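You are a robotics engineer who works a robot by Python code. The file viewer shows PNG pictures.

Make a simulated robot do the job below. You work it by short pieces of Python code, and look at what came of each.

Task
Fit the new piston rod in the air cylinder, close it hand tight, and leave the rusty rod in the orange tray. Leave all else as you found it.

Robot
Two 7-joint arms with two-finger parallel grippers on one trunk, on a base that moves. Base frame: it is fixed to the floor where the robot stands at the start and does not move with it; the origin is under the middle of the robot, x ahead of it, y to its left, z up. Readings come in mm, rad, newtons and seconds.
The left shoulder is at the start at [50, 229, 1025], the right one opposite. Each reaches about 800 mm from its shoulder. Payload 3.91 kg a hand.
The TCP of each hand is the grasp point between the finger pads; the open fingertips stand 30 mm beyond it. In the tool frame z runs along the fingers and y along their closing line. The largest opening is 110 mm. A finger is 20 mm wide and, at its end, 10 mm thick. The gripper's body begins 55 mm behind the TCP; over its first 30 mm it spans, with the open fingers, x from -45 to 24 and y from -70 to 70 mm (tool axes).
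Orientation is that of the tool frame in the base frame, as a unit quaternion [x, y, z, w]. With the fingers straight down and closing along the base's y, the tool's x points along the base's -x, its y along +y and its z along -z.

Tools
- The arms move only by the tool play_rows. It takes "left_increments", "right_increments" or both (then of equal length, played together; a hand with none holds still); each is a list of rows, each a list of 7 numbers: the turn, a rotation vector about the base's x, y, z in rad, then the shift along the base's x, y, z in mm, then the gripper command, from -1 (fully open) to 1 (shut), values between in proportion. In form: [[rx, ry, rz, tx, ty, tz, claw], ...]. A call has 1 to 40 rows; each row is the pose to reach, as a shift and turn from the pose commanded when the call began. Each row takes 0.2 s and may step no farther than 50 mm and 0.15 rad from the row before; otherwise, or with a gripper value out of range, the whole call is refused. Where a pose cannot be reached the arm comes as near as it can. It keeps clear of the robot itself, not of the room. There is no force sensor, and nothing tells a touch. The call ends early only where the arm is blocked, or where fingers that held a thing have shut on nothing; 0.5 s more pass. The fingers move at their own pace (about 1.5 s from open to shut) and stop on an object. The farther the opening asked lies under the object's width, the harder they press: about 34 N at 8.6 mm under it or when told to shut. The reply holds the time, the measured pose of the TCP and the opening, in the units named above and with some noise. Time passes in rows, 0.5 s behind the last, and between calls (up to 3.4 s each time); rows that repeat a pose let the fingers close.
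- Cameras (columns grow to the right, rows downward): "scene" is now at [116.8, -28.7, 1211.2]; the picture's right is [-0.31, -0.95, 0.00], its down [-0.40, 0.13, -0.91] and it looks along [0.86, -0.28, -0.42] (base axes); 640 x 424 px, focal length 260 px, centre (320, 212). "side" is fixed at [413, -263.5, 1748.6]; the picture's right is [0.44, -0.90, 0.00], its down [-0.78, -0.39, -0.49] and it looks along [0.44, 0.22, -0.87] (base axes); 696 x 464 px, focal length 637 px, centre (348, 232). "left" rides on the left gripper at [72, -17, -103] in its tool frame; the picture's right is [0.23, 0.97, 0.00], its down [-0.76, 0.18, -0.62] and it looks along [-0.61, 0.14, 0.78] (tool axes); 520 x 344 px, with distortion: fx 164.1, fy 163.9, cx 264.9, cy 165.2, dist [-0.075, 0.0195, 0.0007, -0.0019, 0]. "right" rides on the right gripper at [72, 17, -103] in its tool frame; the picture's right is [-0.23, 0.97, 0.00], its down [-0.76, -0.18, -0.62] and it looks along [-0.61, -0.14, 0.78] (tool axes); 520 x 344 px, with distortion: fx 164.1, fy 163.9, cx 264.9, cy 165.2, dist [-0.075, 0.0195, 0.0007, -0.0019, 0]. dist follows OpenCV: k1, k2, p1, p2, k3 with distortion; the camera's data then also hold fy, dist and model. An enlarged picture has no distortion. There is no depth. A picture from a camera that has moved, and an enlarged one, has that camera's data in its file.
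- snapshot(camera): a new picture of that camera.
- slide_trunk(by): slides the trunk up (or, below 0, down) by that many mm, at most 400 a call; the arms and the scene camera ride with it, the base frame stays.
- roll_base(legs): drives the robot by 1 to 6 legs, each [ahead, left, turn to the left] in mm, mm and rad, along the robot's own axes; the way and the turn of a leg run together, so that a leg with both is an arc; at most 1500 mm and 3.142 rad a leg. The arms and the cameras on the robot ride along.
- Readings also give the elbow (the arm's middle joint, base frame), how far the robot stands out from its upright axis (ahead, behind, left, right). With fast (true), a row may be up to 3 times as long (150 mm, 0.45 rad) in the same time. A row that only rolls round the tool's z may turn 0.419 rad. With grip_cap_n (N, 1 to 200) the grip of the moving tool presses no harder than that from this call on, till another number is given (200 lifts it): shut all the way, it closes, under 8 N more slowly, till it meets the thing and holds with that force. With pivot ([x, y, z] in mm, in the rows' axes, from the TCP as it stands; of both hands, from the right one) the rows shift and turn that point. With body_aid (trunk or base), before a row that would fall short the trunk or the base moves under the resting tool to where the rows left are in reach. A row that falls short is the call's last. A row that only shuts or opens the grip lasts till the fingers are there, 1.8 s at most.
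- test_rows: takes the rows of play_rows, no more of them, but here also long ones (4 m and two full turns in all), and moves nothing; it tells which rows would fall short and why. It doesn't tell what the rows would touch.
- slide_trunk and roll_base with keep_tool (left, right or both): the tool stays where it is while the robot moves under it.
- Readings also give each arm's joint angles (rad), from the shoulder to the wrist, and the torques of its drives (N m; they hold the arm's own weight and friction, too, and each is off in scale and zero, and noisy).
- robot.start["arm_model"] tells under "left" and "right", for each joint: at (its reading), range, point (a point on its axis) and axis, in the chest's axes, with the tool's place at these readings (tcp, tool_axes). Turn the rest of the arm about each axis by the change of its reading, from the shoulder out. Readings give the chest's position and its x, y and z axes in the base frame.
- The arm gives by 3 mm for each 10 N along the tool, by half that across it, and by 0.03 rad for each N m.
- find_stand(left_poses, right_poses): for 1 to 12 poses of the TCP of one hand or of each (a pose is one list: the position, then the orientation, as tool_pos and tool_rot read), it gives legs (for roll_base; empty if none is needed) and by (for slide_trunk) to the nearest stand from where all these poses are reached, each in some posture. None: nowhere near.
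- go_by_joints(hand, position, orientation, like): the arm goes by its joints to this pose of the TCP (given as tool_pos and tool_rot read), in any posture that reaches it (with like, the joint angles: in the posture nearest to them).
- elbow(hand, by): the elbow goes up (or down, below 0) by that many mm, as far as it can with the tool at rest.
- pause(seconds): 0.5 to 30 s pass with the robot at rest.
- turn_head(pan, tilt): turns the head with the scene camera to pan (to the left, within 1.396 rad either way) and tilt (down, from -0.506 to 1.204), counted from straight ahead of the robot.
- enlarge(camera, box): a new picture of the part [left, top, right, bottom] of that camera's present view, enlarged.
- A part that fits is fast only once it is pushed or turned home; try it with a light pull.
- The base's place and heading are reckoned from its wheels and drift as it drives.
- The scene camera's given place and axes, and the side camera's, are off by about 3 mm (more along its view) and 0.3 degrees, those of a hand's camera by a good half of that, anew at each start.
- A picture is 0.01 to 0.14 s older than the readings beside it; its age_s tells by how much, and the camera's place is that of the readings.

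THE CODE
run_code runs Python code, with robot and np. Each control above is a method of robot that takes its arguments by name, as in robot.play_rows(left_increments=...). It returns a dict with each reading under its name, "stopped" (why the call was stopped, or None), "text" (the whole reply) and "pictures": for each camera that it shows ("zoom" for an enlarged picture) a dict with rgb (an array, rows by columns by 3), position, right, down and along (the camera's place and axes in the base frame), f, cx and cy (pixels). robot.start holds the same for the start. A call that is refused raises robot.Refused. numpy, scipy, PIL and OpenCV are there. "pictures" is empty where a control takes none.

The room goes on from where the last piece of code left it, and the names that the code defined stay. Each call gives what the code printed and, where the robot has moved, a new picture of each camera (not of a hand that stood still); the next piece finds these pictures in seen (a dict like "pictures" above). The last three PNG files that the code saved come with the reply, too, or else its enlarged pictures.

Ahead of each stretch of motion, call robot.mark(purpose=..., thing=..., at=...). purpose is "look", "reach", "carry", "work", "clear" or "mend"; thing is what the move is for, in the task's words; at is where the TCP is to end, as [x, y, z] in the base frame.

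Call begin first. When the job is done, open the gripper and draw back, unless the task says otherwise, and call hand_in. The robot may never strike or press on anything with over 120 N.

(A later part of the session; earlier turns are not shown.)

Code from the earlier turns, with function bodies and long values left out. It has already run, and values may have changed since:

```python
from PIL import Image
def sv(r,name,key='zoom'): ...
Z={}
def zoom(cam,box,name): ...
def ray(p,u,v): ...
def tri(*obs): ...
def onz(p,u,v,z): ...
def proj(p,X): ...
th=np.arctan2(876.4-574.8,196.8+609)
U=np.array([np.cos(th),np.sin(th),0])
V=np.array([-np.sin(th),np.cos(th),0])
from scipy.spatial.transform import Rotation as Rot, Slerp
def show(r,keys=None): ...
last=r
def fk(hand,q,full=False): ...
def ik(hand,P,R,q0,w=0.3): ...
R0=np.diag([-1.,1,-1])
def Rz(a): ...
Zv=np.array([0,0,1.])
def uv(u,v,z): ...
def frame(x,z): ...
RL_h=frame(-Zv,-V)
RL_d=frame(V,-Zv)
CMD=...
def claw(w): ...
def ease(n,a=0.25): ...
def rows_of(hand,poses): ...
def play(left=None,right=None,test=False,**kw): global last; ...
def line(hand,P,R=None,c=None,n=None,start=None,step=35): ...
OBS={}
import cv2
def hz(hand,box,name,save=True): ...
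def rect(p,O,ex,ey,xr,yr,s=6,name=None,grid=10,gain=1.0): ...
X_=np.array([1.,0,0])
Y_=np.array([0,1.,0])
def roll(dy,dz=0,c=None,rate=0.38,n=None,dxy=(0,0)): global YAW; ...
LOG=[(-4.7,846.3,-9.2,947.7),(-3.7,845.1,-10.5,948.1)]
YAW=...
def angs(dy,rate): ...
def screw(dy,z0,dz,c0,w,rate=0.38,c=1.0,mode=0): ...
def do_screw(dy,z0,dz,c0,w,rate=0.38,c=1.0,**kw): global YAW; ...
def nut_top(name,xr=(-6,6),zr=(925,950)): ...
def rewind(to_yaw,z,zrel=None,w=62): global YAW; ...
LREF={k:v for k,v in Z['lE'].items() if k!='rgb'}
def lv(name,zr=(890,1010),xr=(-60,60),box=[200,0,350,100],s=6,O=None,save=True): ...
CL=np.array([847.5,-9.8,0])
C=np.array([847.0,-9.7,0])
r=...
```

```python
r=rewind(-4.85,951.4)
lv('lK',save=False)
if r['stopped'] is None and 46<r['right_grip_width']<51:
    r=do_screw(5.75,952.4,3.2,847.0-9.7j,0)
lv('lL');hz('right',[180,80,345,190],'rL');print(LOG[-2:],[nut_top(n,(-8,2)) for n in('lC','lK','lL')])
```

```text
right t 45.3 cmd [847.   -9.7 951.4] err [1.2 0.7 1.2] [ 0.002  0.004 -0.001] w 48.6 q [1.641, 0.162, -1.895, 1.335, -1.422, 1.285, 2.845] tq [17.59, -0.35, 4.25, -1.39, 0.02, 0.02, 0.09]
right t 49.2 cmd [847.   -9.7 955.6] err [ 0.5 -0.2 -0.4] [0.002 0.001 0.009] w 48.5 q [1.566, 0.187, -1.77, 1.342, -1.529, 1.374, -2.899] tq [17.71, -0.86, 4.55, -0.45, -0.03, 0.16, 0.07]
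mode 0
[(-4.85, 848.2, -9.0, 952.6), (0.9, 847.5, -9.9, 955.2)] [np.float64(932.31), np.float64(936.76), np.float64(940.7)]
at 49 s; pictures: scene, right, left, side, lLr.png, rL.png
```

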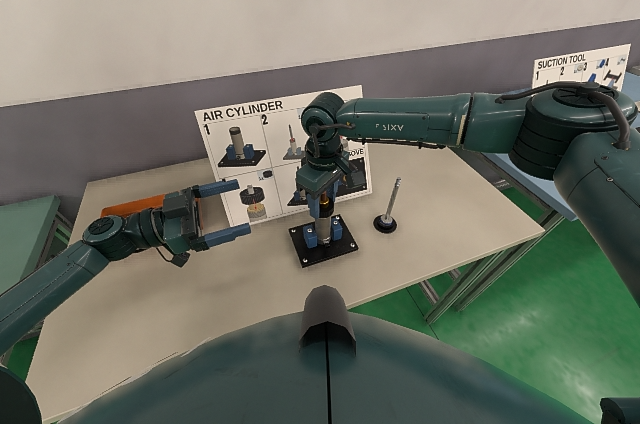

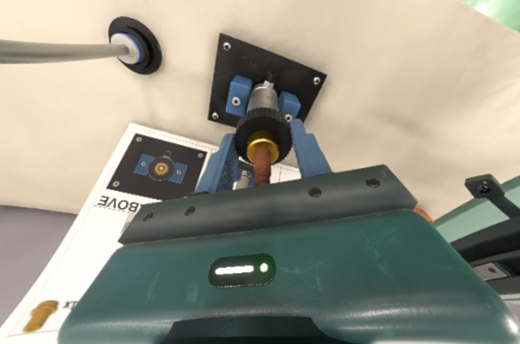

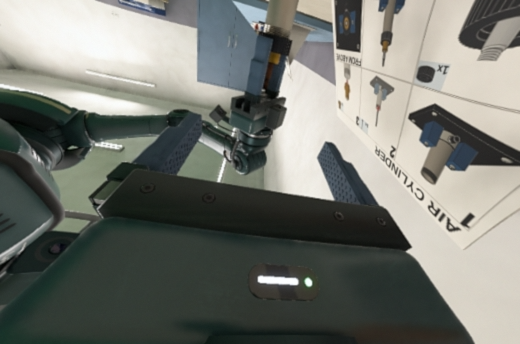

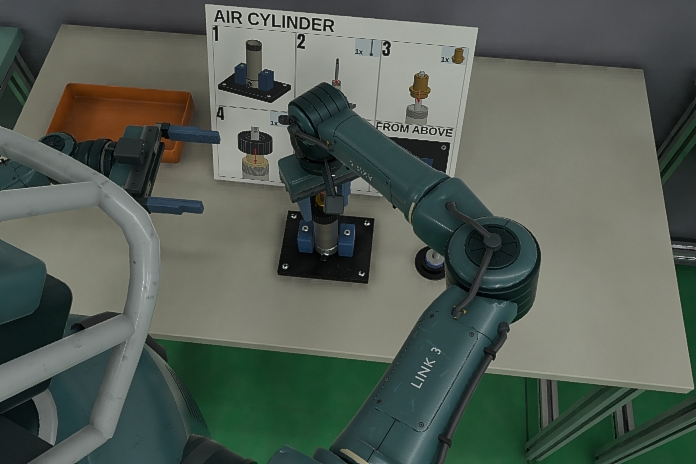

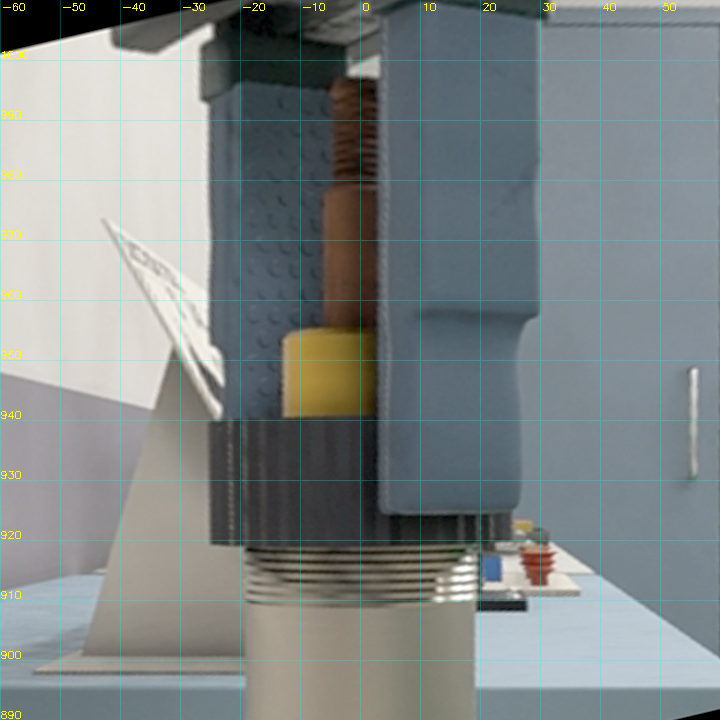

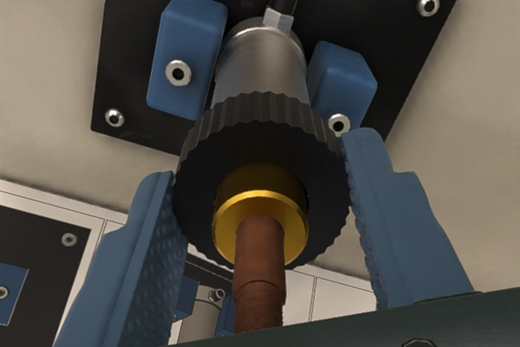

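```python
from scipy.ndimage import gaussian_filter1d
def path(hand,wps,start=None,sig=0.7):
    # wps: (P,R or None,claw or None,mm per row); corners blended in time
    P0,Ra,c0=start or CMD[hand];T=[0];Ps=[np.array(P0,float)];Rs=[Ra];cs=[c0]
    for P,R,c,v in wps:
        P=np.array(P,float);R=Rs[-1] if R is None else R;c=cs[-1] if c is None else c
        T.append(T[-1]+max(np.linalg.norm(P-Ps[-1])/v,Rot.from_matrix(R@Rs[-1].T).magnitude()/0.14,0.05));Ps.append(P);Rs.append(R);cs.append(c)
    T=np.array(T);Ps=np.array(Ps);Q=Rot.from_matrix(np.array(Rs)).as_quat()
    for i in range(1,len(Q)):
        if Q[i]@Q[i-1]<0:Q[i]*=-1
    pad=2*sig;dt=0.02;t=np.arange(-pad,T[-1]+pad+dt,dt)
    D=np.column_stack([np.interp(t,T,x) for x in np.c_[Ps,Q].T]);D=gaussian_filter1d(D,sig/dt,axis=0,mode='nearest',truncate=2)
    t0,t1=-sig,T[-1]+sig;n=int(np.ceil(t1-t0));out=[]
    for k,tt in enumerate(np.linspace(t0,t1,n+1)[1:]):
        d=D[min(len(D)-1,int(round((tt+pad)/dt)))];j=min(len(T)-1,max(1,np.searchsorted(T,tt)))
        out.append((d[:3],Rot.from_quat(d[3:]).as_matrix(),cs[j]))
    out[-1]=(Ps[-1],Rs[-1],cs[-1]);return out
RT=Rz(th)@R0
NUT=uv(680,-490,0);BR=uv(680,-395,0);print(NUT,BR)
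robot.mark(purpose='carry',thing='ring nut of the air cylinder',at=(NUT+837*Zv).tolist())
ps=path('right',[(C+995*Zv,None,None,8),(C+1060*Zv,None,None,25),(NUT+1030*Zv,RT,None,40),(NUT+855*Zv,None,None,40),(NUT+837*Zv,None,None,7)])
print(len(ps),[p[0].round().tolist() for p in ps]);t=play(right=ps,test=True)
if 'every row' in t['text']:
    r=play(right=ps);YAW=th
    lv('lM');hz('right',[180,80,345,190],'rM');hz('scene',[330,225,435,295],'sM')
```

```text
[ 808.61648084 -220.5433901     0.        ] [ 775.3154215  -131.57126274    0.        ]
22 [[847.0, -10.0, 959.0], [847.0, -10.0, 966.0], [847.0, -10.0, 973.0], [847.0, -10.0, 981.0], [847.0, -10.0, 989.0], [847.0, -10.0, 1002.0], [847.0, -10.0, 1024.0], [846.0, -13.0, 1045.0], [843.0, -31.0, 1055.0], [837.0, -66.0, 1052.0], [830.0, -104.0, 1047.0], [823.0, -141.0, 1041.0], [816.0, -179.0, 1036.0], [811.0, -209.0, 1023.0], [809.0, -220.0, 994.0], [809.0, -221.0, 956.0], [809.0, -221.0, 918.0], [809.0, -221.0, 880.0], [809.0, -221.0, 856.0], [809.0, -221.0, 846.0], [809.0, -221.0, 840.0], [809.0, -221.0, 837.0]]
every row is in reach
right t 53.9 cmd [ 808.6 -220.5  837. ] err [0.4 1.3 0.7] [ 0.002  0.    -0.   ] w 48.5 q [1.386, 0.745, -1.899, 1.632, -1.747, 1.133, -2.555] tq [14.71, -0.05, 4.15, 0.82, 0.0, 0.08, 0.14]
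at 54 s; pictures: scene, right, left, side, lMr.png, rM.png, sM.png
```

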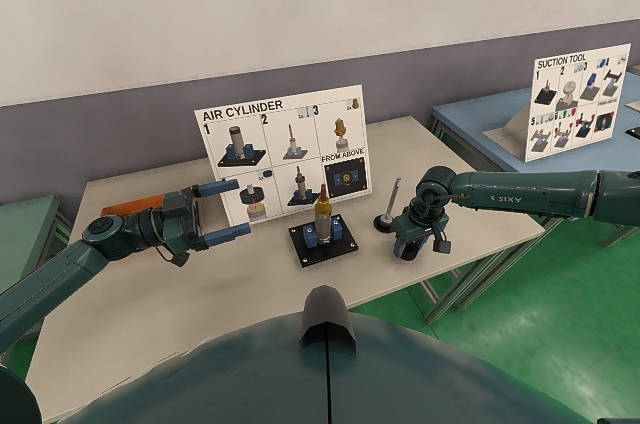

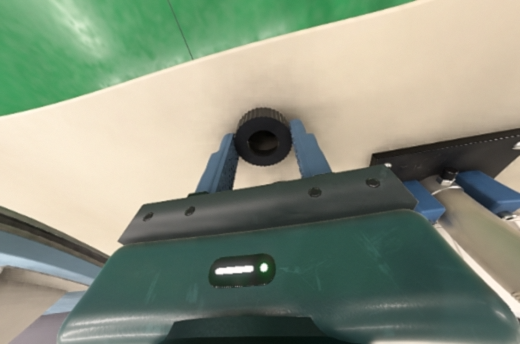

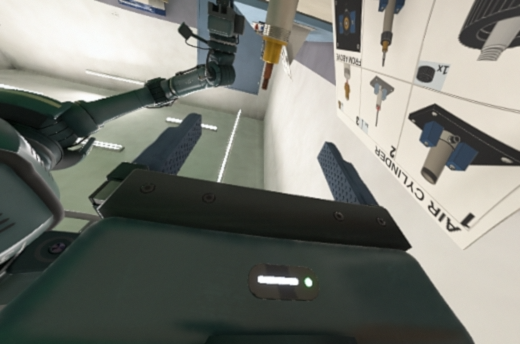

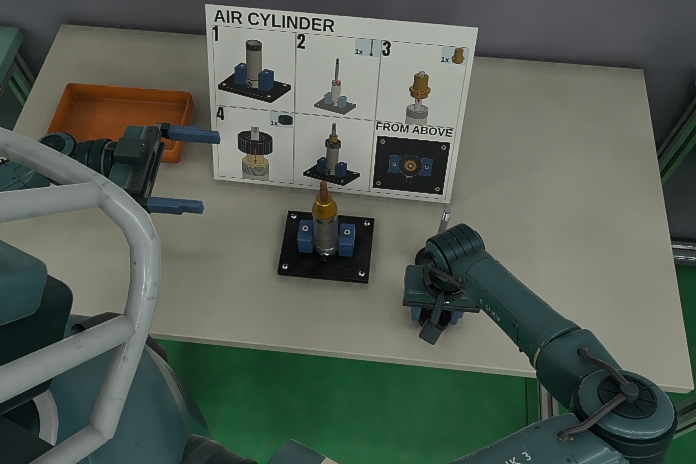

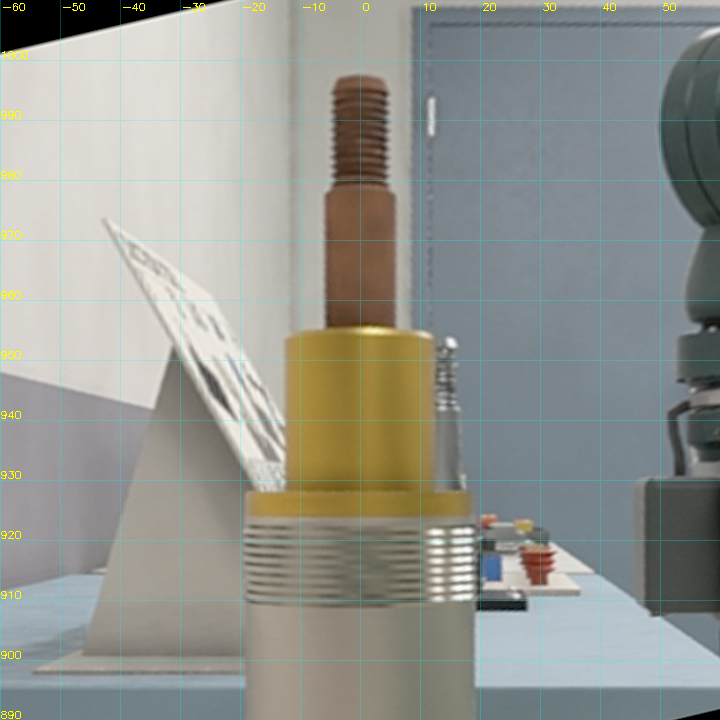

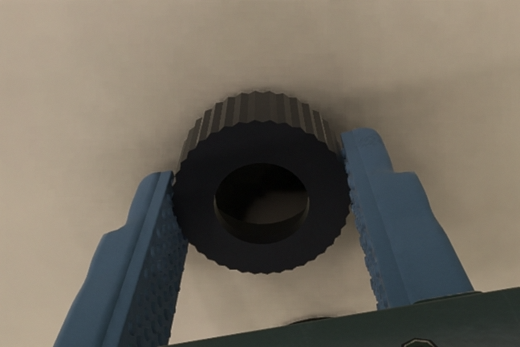

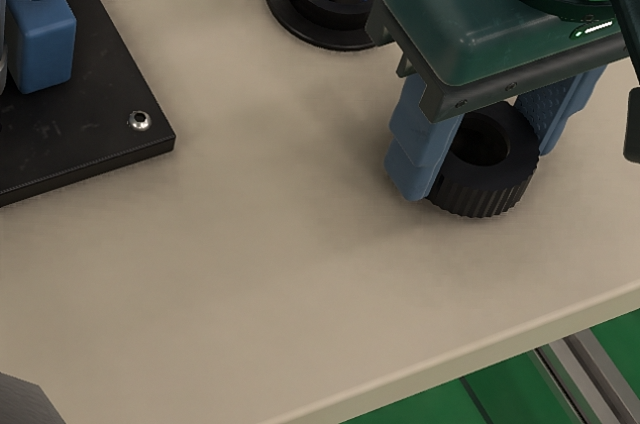

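```python
robot.mark(purpose='clear',thing='ring nut of the air cylinder',at=(NUT+837*Zv).tolist())
r=play(right=[(CMD['right'][0],RT,claw(66))])
hz('right',[180,80,345,190],'rN')
robot.mark(purpose='reach',thing='brass rod guide of the air cylinder',at=(C+963*Zv).tolist())
ps=path('right',[(NUT+1030*Zv,None,None,45),(C+1055*Zv,None,claw(44),45),(C+985*Zv,None,None,30),(C+963*Zv,None,None,12)])
ps+=[(ps[-1][0],RT,1.0)]
r=play(right=ps)
lv('lO');hz('right',[180,80,345,190],'rO')
```

```text
right t 54.7 cmd [ 808.6 -220.5  837. ] err [0.5 1.4 0.7] [ 0.002  0.    -0.   ] w 65.4 q [1.386, 0.745, -1.899, 1.632, -1.747, 1.133, -2.555] tq [14.79, -0.02, 4.04, 0.92, 0.07, 0.11, 0.07]
right t 58.7 cmd [847.   -9.7 963. ] err [-0.8 -0.5 -0.1] [-0.     0.002 -0.002] w 24.3 q [1.576, 0.188, -1.761, 1.349, -1.522, 1.389, -2.347] tq [17.46, -1.84, 4.59, -0.29, 0.24, -0.19, 0.1]
at 59 s; pictures: scene, right, side, rN.png, lOr.png, rO.png
```

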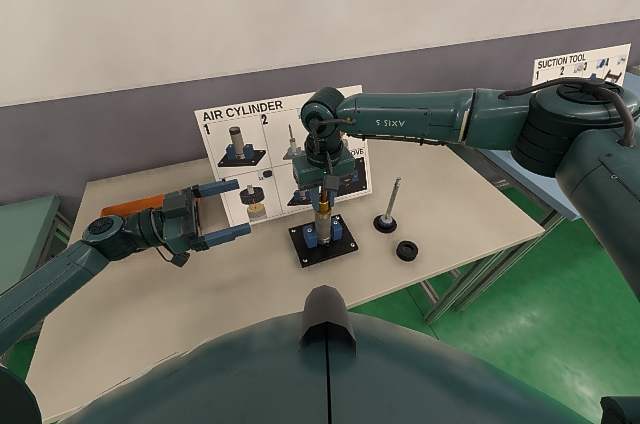

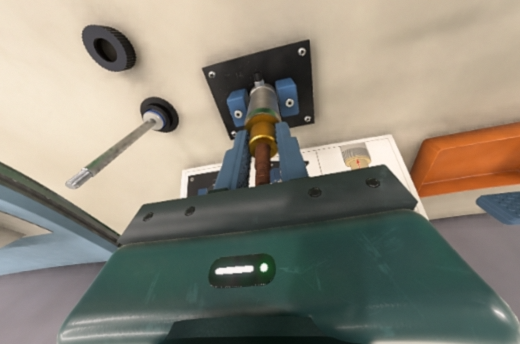

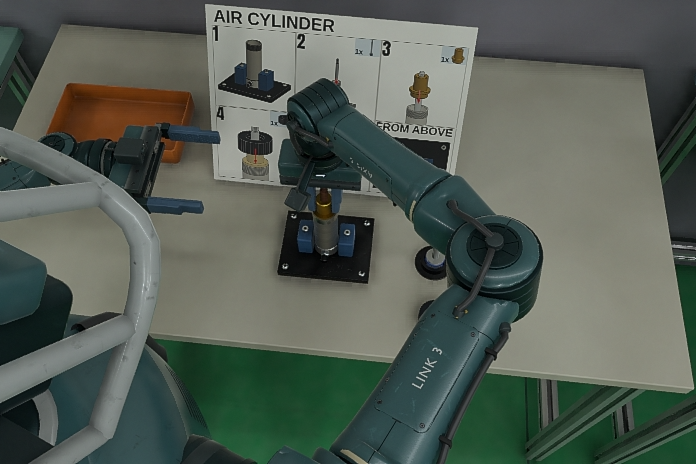

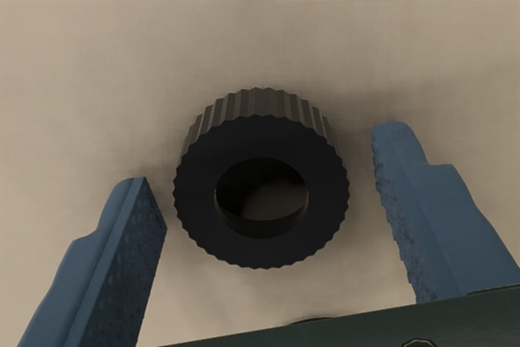

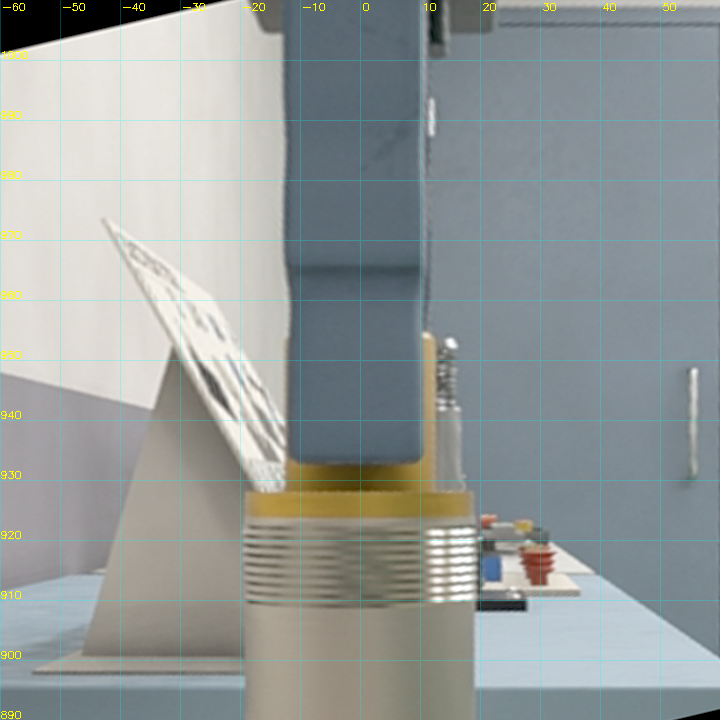

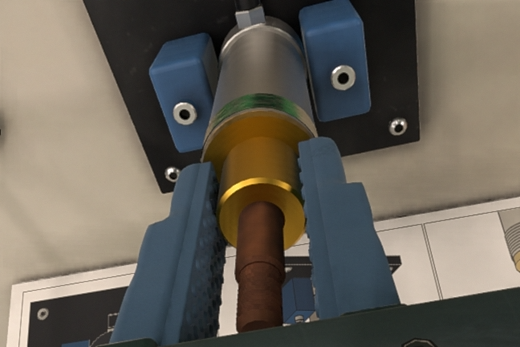

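```python
robot.mark(purpose='carry',thing='brass rod guide of the air cylinder',at=(BR+847*Zv).tolist())
ps=path('right',[(C+978*Zv,None,None,5),(C+1056*Zv,None,None,11)])
r=play(right=ps)
lv('lP',zr=(900,1050),box=[190,0,370,120],s=5);hz('right',[180,55,345,165],'rP')
hz('side',[280,140,385,210],'dP')
```

```text
right t 61.4 cmd [ 847.    -9.7 1056. ] err [-1.2  0.1  1.9] [ 0.002  0.    -0.002] w 24.3 q [1.728, 0.199, -1.679, 1.358, -1.403, 1.529, -2.358] tq [18.25, 0.34, 4.77, -2.13, 0.09, 0.17, 0.08]
at 61 s; pictures: scene, right, left, side, lPr.png, rP.png, dP.png
```

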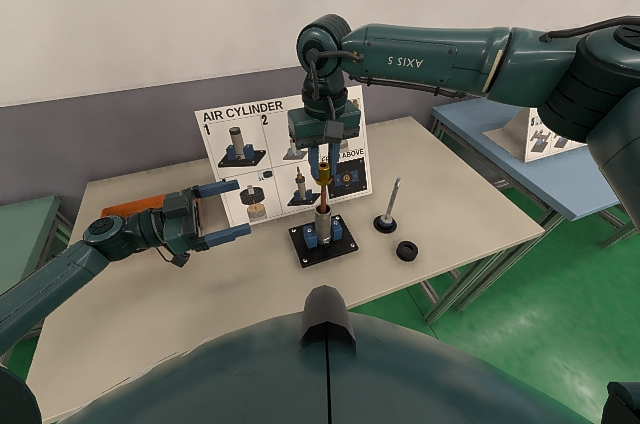

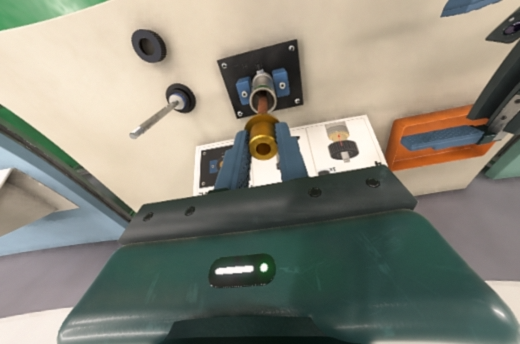

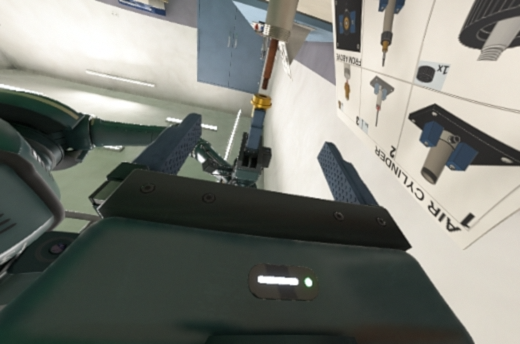

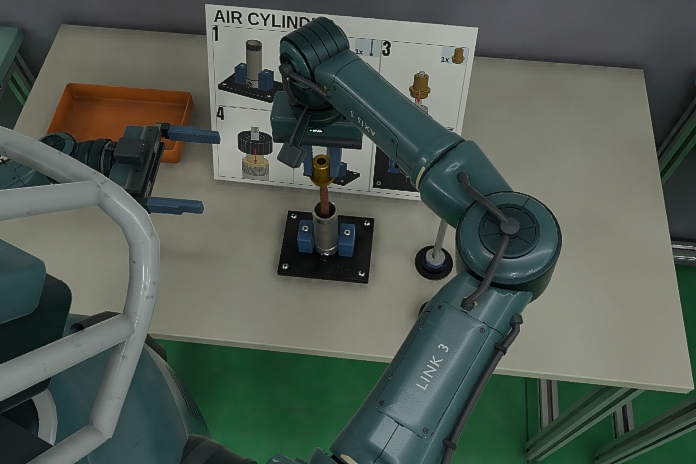

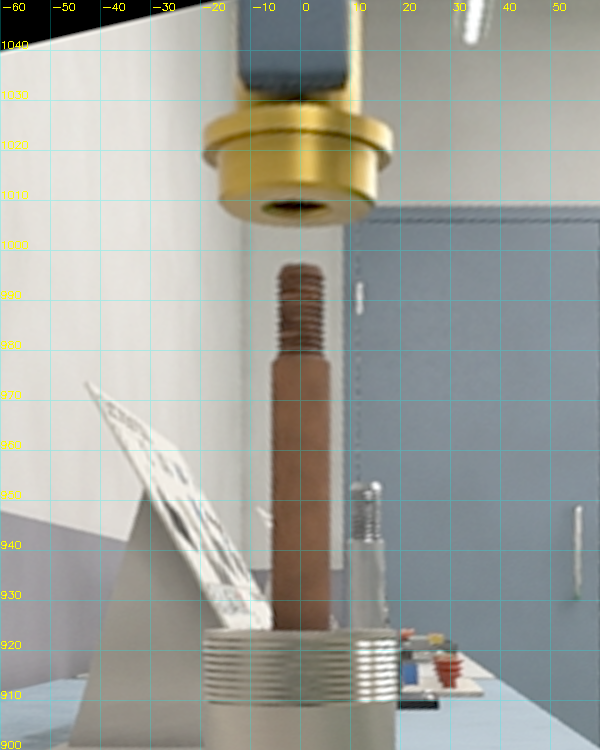

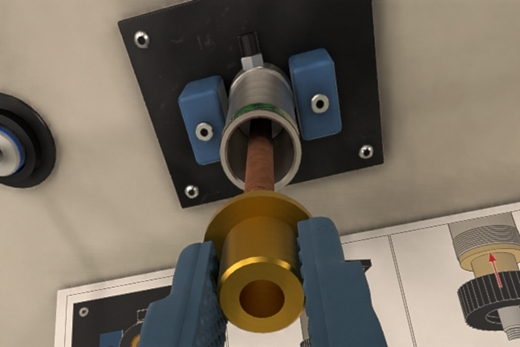

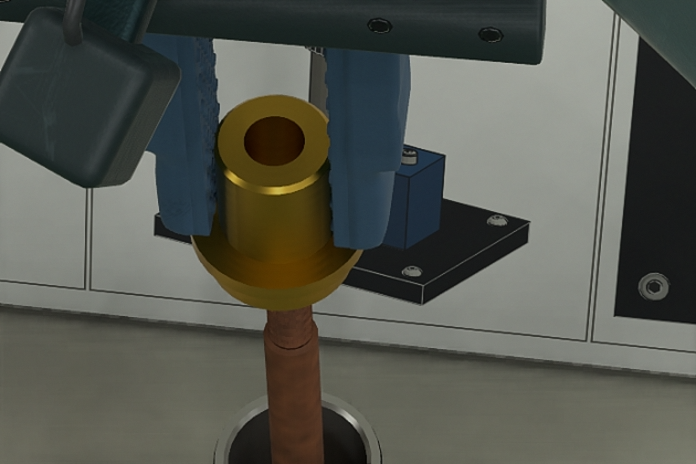

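```python
pr=path('right',[(BR+1050*Zv,None,None,35),(BR+866*Zv,None,None,40),(BR+847.5*Zv,None,None,7)])
pl=[tuple(CMD['left'][:2])+(claw(40),)]*4+path('left',[(uv(790,-220,948),None,claw(40),28),(uv(790,-288,948),None,None,18)])
print(len(pr),len(pl));t=play(left=pl,right=pr,test=True)
if 'every row' in t['text']:
    r=play(left=pl,right=pr)
    hz('right',[180,80,345,190],'rQ');hz('left',[180,50,360,170],'lQ');hz('side',[270,160,375,230],'dQ')
```

```text
13 14
every row is in reach
left t 64.7 cmd [840.8   7.2 948. ] err [0.1 0.9 0.6] [-0.001  0.004  0.004] w 39.9 q [0.422, 0.496, -0.761, 1.59, 2.189, -0.541, -1.541] tq [9.73, 1.35, 3.36, 5.37, 0.46, 0.19, -0.07]
right t 64.7 cmd [ 775.3 -131.6  847.5] err [1.4 0.8 1.6] [-0.     0.002 -0.002] w 24.3 q [1.405, 0.574, -1.909, 1.738, -1.794, 1.178, -2.269] tq [14.93, -0.72, 4.23, 1.12, 0.11, 0.02, 0.06]
at 65 s; pictures: scene, right, left, side, rQ.png, lQ.png, dQ.png
```

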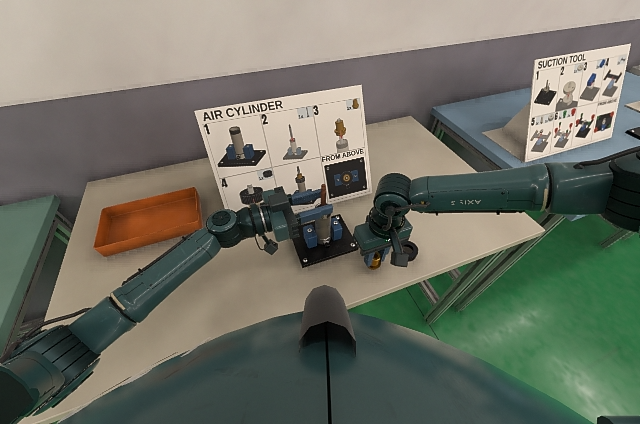

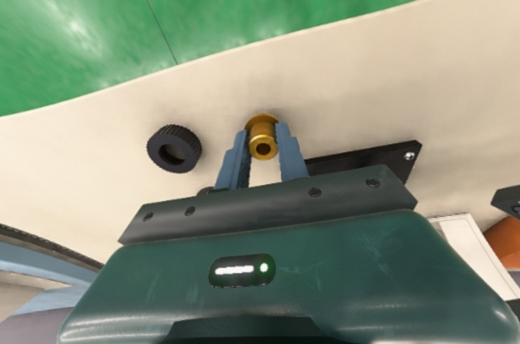

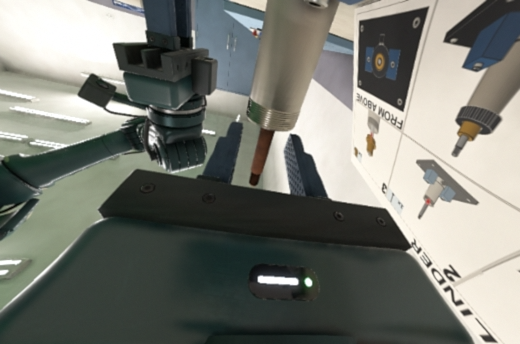

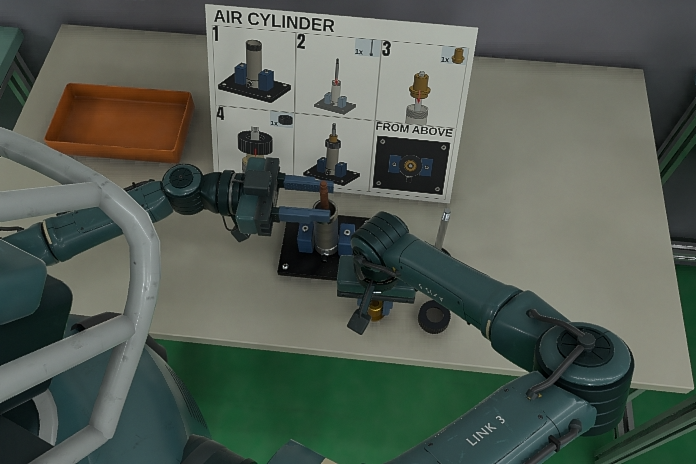

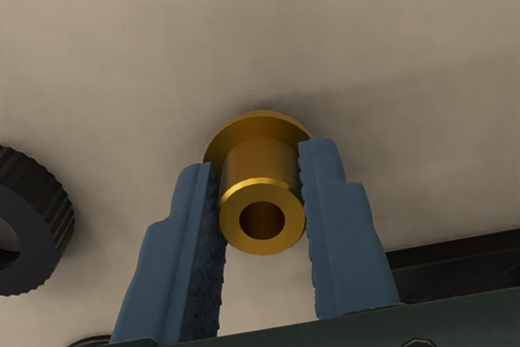

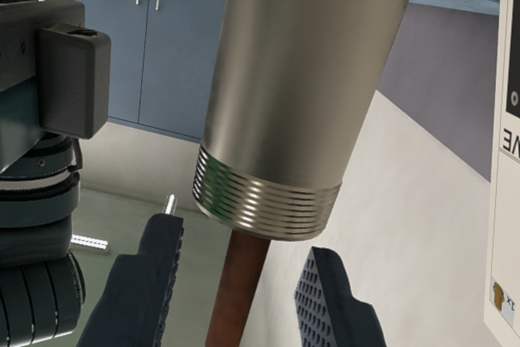

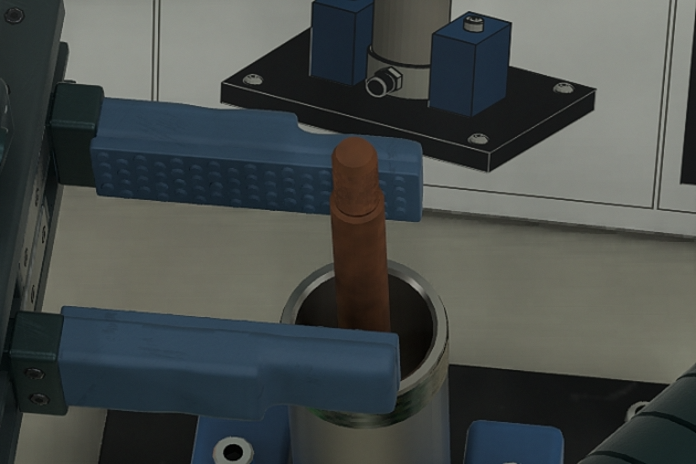

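```python
a=rect(Z['lQ'],C+938.5*Zv,-U,V,(-40,40),(-25,45),s=7,gain=2,grid=5)
b=rect(Z['lQ'],C,-U,Zv,(-40,40),(910,980),s=7,gain=2,grid=5)
Image.fromarray(np.hstack([a,b])).save('o.png')
NEW=np.array([900.3,-180.8,0])
for n in('rP',):print(proj(Z[n],NEW+824*Zv))
```

```text
[  2.24180333 158.88566305]
at 65 s; pictures: o.png
```

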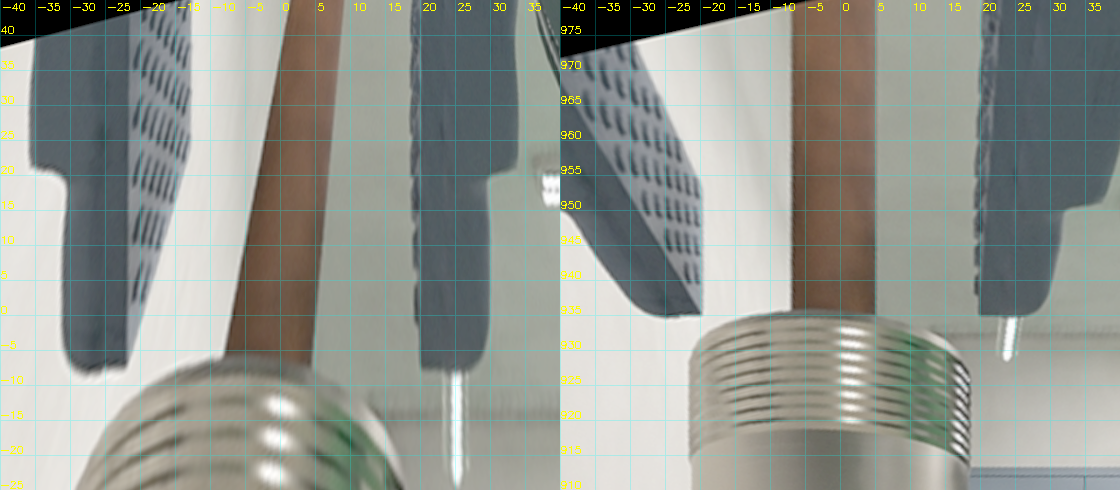

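```python
robot.mark(purpose='reach',thing='rusty rod',at=CMD['left'][0].tolist())
r=play(left=[(CMD['left'][0],RL_h,1.0)],right=[(CMD['right'][0],RT,claw(44))])
hz('right',[180,80,345,190],'rR')
NEW=np.array([899.7,-181.0,0])
if r['stopped'] is None and 8<r['left_grip_width']<13 and r['right_grip_width']>40:
    robot.mark(purpose='carry',thing='rusty rod',at=uv(790,-288,1062).tolist())
    pl=path('left',[(uv(790,-288,958),None,None,5),(uv(790,-288,1062),None,None,9)])
    pr=path('right',[(BR+890*Zv,None,None,25),(BR+1025*Zv,None,None,45),(NEW+1030*Zv,None,claw(36),40),(NEW+938.5*Zv,None,None,22)])
    r=play(left=pl,right=pr)
    hz('right',[180,55,345,185],'rS');hz('scene',[270,150,420,250],'sS')
```

```text
left t 65.4 cmd [840.8   7.2 948. ] err [0.4 0.9 0.4] [ 0.     0.003 -0.005] w 11.2 q [0.426, 0.494, -0.761, 1.583, 2.19, -0.553, -1.543] tq [10.1, 1.46, 3.86, 5.64, 0.49, 0.09, -0.04]
right t 65.4 cmd [ 775.3 -131.6  847.5] err [-0.   0.4 -0.8] [-0.     0.002 -0.002] w 44.5 q [1.403, 0.572, -1.911, 1.737, -1.796, 1.176, -2.269] tq [14.91, -0.48, 4.1, 1.44, 0.06, 0.11, 0.11]
left t 68.8 cmd [ 840.8    7.2 1062. ] err [ 0.1  0.8 -0.1] [ 0.001 -0.001 -0.005] w 11.2 q [0.7, 0.672, -0.922, 1.833, 2.068, -0.367, -1.096] tq [11.16, 1.36, 5.91, 4.31, 0.43, 0.74, -0.07]
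right t 68.8 cmd [ 899.7 -181.   938.5] err [-0.3 -0.8 -0.3] [ 0.    -0.002 -0.   ] w 36.3 q [1.538, 0.531, -1.785, 1.311, -1.539, 1.339, -2.723] tq [18.3, -0.02, 4.36, -0.11, 0.09, 0.13, 0.1]
at 69 s; pictures: scene, right, left, side, rR.png, rS.png, sS.png
```

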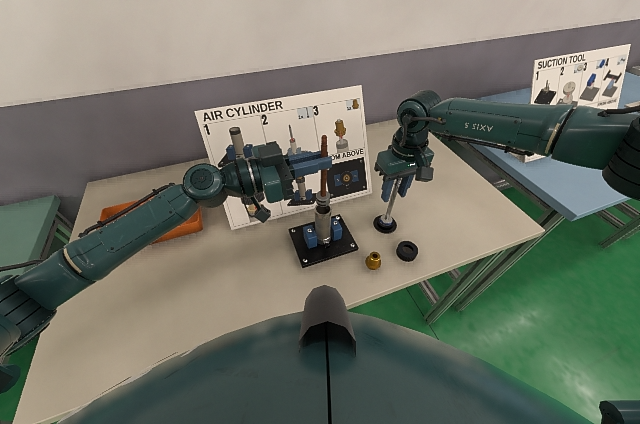

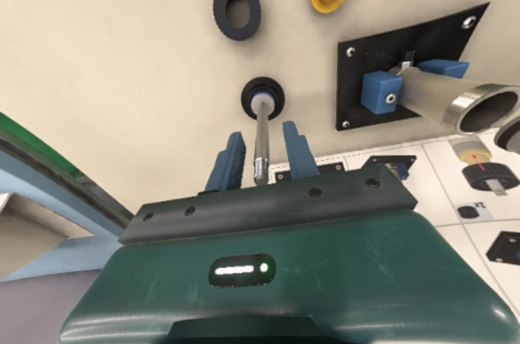

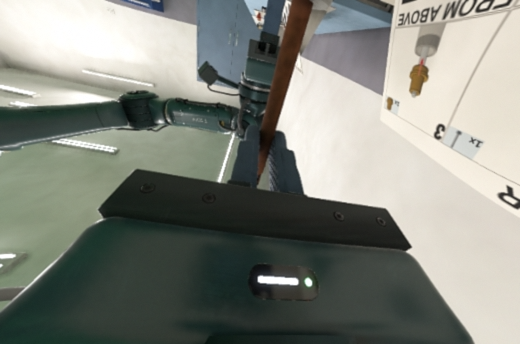

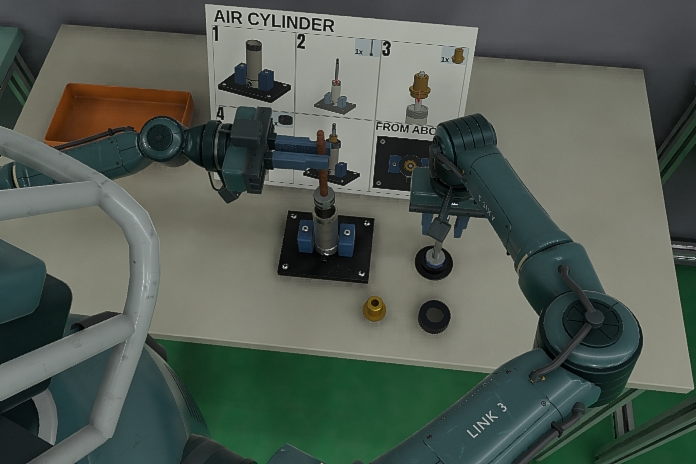

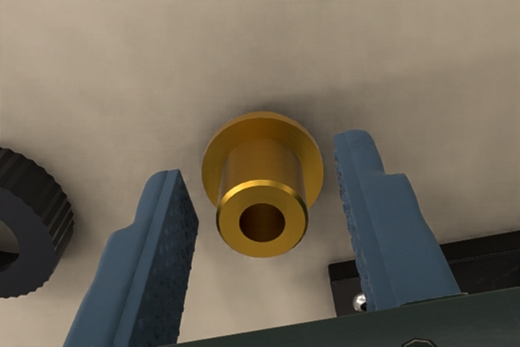

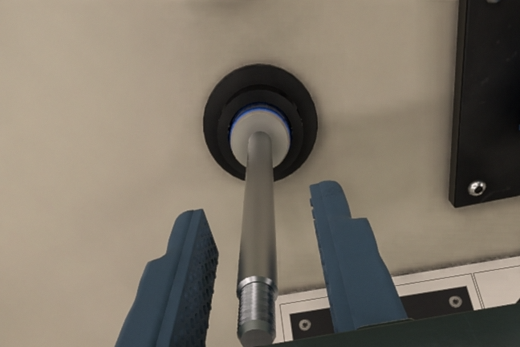

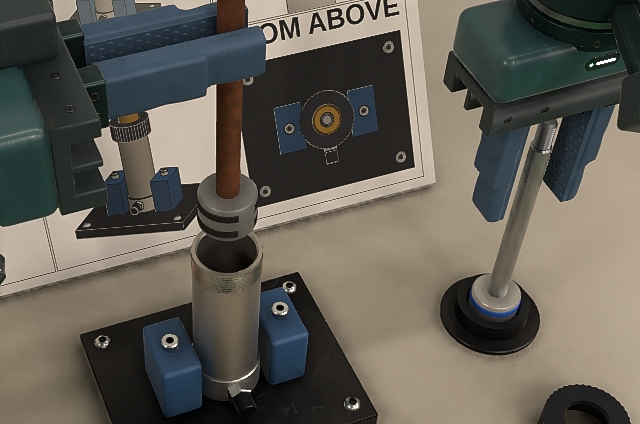

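```python
def toolcam(name):
    # picture's camera in a level frame at the TCP with axes U,V,Z when the tool is at RT (nominal mount)
    p=dict(Z[name]);M=np.diag([-1.,1,-1])
    for k in TC:p[k]=M@TC[k]
    return p
acc={k:[] for k in('position','right','down','along')}
for n in('rC','rD','rE','rF','rG','rH','rL','rM','rO','rP','rQ','rS'):
    rr=OBS[n]['r'];Rm=Rot.from_quat(rr['right_tool_rot']).as_matrix()
    for k in acc:acc[k].append(Rm.T@(Z[n][k]-(np.array(rr['right_tool_pos']) if k=='position' else 0)))
TC={k:np.mean(v,0) for k,v in acc.items()};print(TC,np.std(acc['position'],0))
def tv(n,z,h=20,s=9,g=1.6): return rect(toolcam(n),[0,0,z],-Y_,X_,(-h,h),(-h,h),s=s,gain=g,grid=5)
hz('right',[218,75,308,135],'rS1',False);hz('right',[218,130,308,190],'rS2',False)
Image.fromarray(np.vstack([np.hstack([tv('rO',928-963),tv('rO',954-963),tv('rO',978-963)]),np.hstack([tv('rS1',825-938.5),tv('rS2',968.4-938.5),tv('rS2',950.4-938.5)])])).save('o.png')
Rlay=Rot.from_rotvec(U*0.03).as_matrix()@RL_d
print('rod dir',Rlay[:,0])
Rmid=Rot.from_rotvec(U*0.9).as_matrix()@RL_h
pl=path('left',[(uv(790,-220,1075),None,None,35),(uv(850,20,1060),Rmid,None,40),(uv(995,66,940),Rlay,None,40),(uv(995,66,860),None,None,28),(uv(995,66,838),None,None,8)])
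print(len(pl));play(left=pl,test=True)
hz('scene',[85,175,220,265],'sT');hz('side',[270,120,390,220],'dS')
```

```text
{'position': array([  72.27675754,   17.34463577, -103.84569747]), 'right': array([-2.26925456e-01,  9.73905819e-01,  1.15495546e-04]), 'down': array([-0.76157112, -0.17740484, -0.62332873]), 'along': array([-0.60706328, -0.14150862,  0.78196449])} [1.01258442 1.17389926 0.59512947]
rod dir [-0.35037974  0.93612729  0.0299955 ]
21
every row is in reach
at 69 s; pictures: scene, side, o.png, sT.png, dS.png
```

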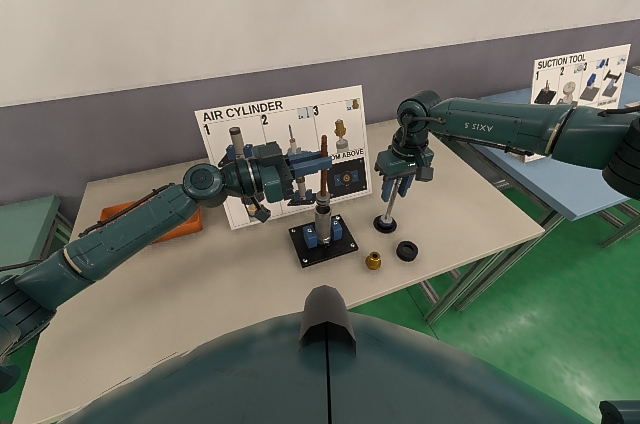

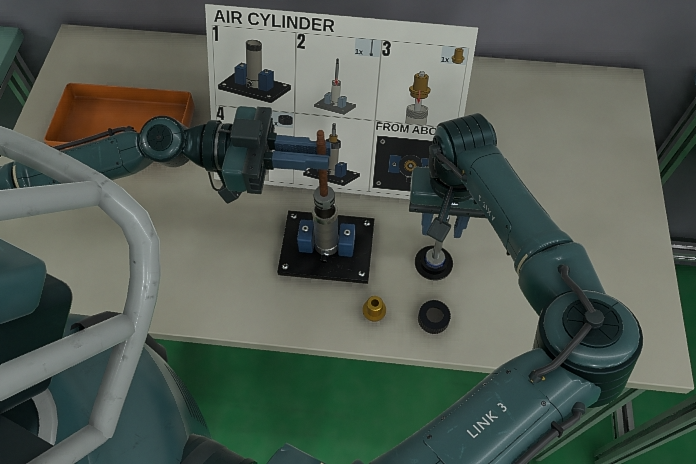

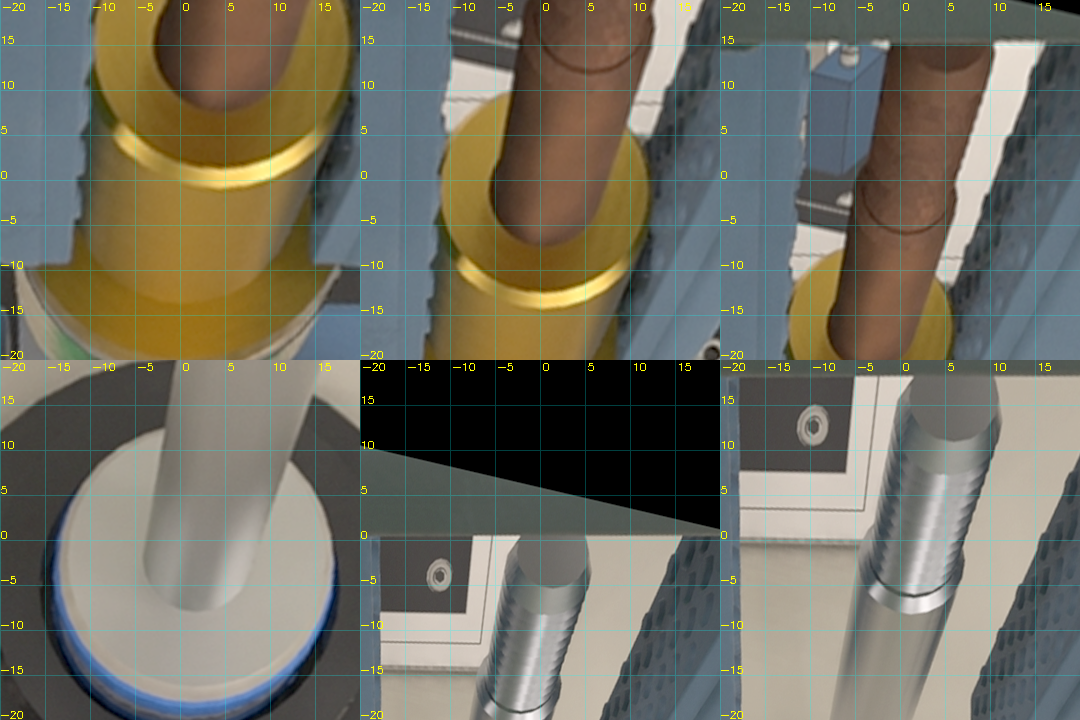

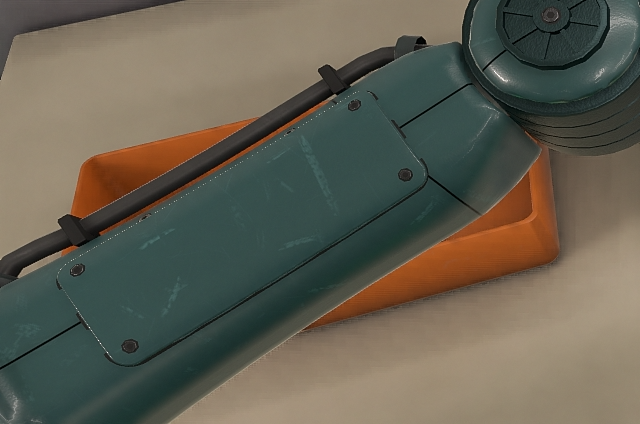

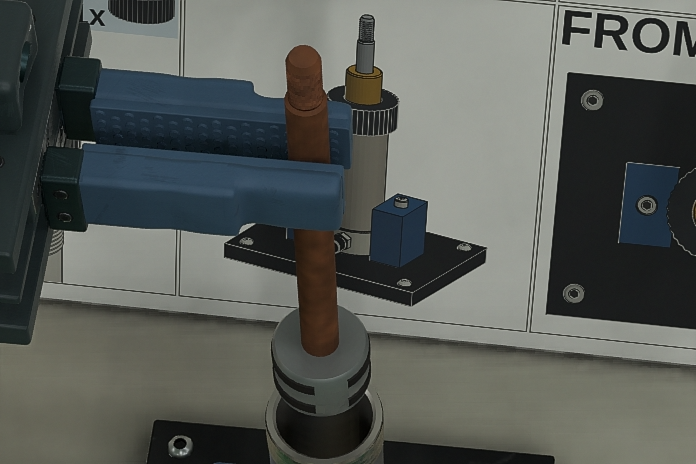

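```python
robot.mark(purpose='reach',thing='new piston rod',at=CMD['right'][0].tolist())
r=play(right=[(CMD['right'][0],RT,1.0)])
hz('right',[218,75,308,135],'rT1',False);hz('right',[218,130,308,190],'rT2',False)
Rlay=Rot.from_rotvec(U*0.015).as_matrix()@RL_d
if r['stopped'] is None and 8<r['right_grip_width']<13:
    robot.mark(purpose='carry',thing='rusty rod to the orange tray, new piston rod to the air cylinder',at=uv(997,66,835.5).tolist())
    pl=path('left',[(uv(790,-220,1075),None,None,35),(uv(850,20,1060),Rmid,None,40),(uv(997,66,940),Rlay,None,40),(uv(997,66,858),None,None,28),(uv(997,66,835.5),None,None,8)])
    pr=path('right',[(NEW+965*Zv,None,None,6),(NEW+1088*Zv,None,None,22),(C+1088*Zv,None,None,25),(C+1072*Zv,None,None,7)])
    print(len(pl),len(pr))
    r=play(left=pl,right=pr)
    hz('right',[218,70,308,130],'rU');hz('left',[130,0,400,180],'lU');hz('side',[280,165,370,225],'dU')
```

```text
right t 69.6 cmd [ 899.7 -181.   938.5] err [-0.1 -1.1 -0.2] [ 0.    -0.002 -0.   ] w 11.6 q [1.538, 0.531, -1.785, 1.311, -1.541, 1.339, -2.723] tq [17.75, -1.21, 4.19, -0.16, 0.11, 0.04, 0.09]
21 21
left t 74.2 cmd [910.6 411.3 835.5] err [ 1.1 -0.6  1.7] [ 0.004  0.004 -0.001] w 11.2 q [1.047, 0.71, -1.14, 0.846, 1.21, -1.381, -1.121] tq [12.88, 2.58, 3.41, 2.12, 0.16, 0.21, -0.03]
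right t 74.2 cmd [ 847.    -9.7 1072. ] err [-0.5  1.  -0.2] [ 0.    -0.002 -0.   ] w 11.5 q [1.752, 0.197, -1.663, 1.349, -1.386, 1.553, -2.361] tq [18.36, -0.13, 4.6, -2.06, 0.12, 0.07, 0.05]
at 74 s; pictures: scene, right, left, side, rU.png, lU.png, dU.png
```

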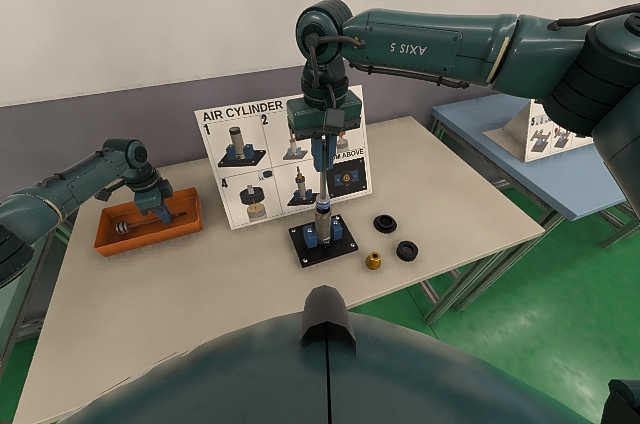

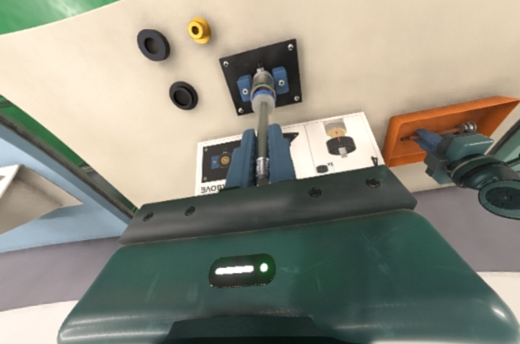

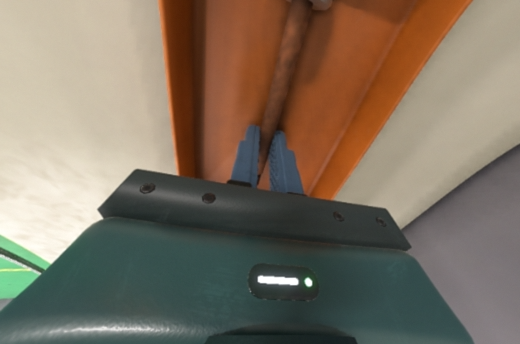

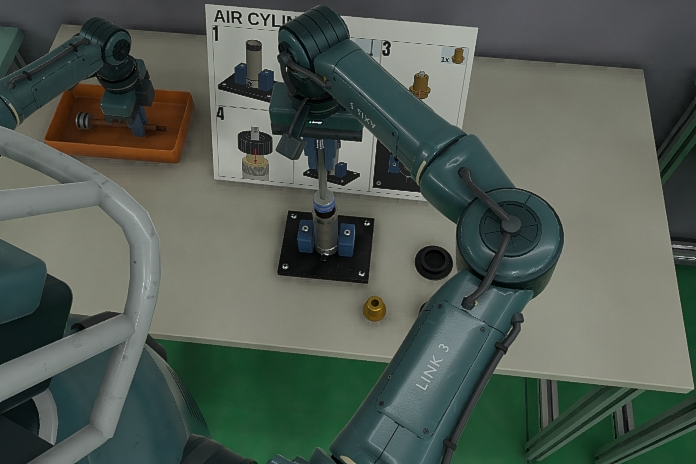

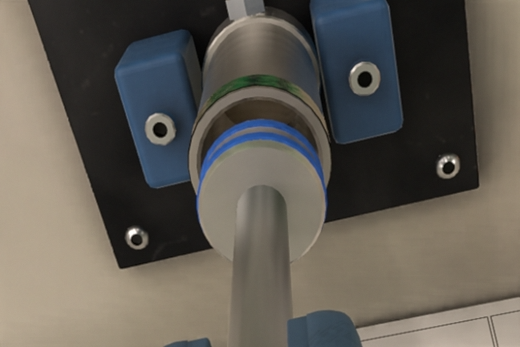

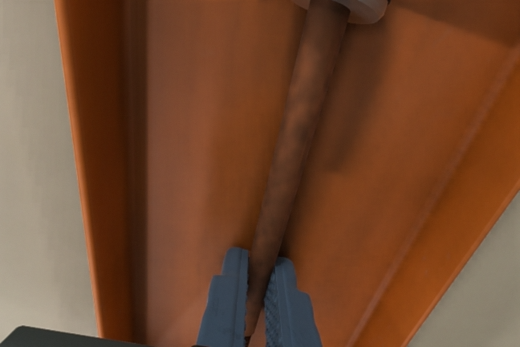

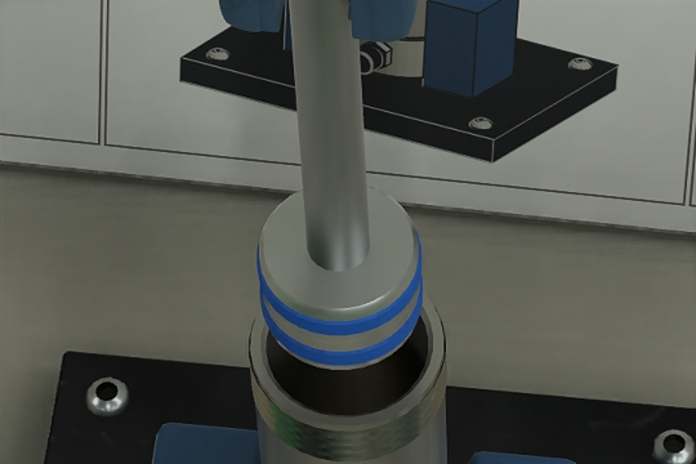

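```python
def circ(im,h,s,cx,cy,rs,col=(255,0,0)):
    for r_ in rs:
        for a in np.arange(0,360,10): 
            x=(cx+r_*np.cos(np.radians(a))+h)*s;y=(h-cy-r_*np.sin(np.radians(a)))*s;cv2.circle(im,(int(x),int(y)),1,col,-1)
    return im
hz('scene',[270,170,375,240],'sU',False)
h,s=23,9
def dv(n,z,O=(847.3,-9.2)): return rect(Z[n],[*O,z],-V,U,(-h,h),(-h,h),s=s,gain=1.6,grid=5)
Image.fromarray(np.vstack([np.hstack([circ(tv('rU',924-1072,h),h,s,0,0,[16,19]),circ(dv('dU',925.3),h,s,0,0,[16,19]),circ(dv('sU',925.3),h,s,0,0,[16,19])]),
 np.hstack([circ(tv('rU',958.5-1072,h),h,s,0,0,[6,15]),circ(dv('dU',959.8),h,s,0,0,[6,15]),circ(dv('sU',959.8),h,s,0,0,[6,15])])])).save('o.png')
```

```text
at 74 s; pictures: o.png
```

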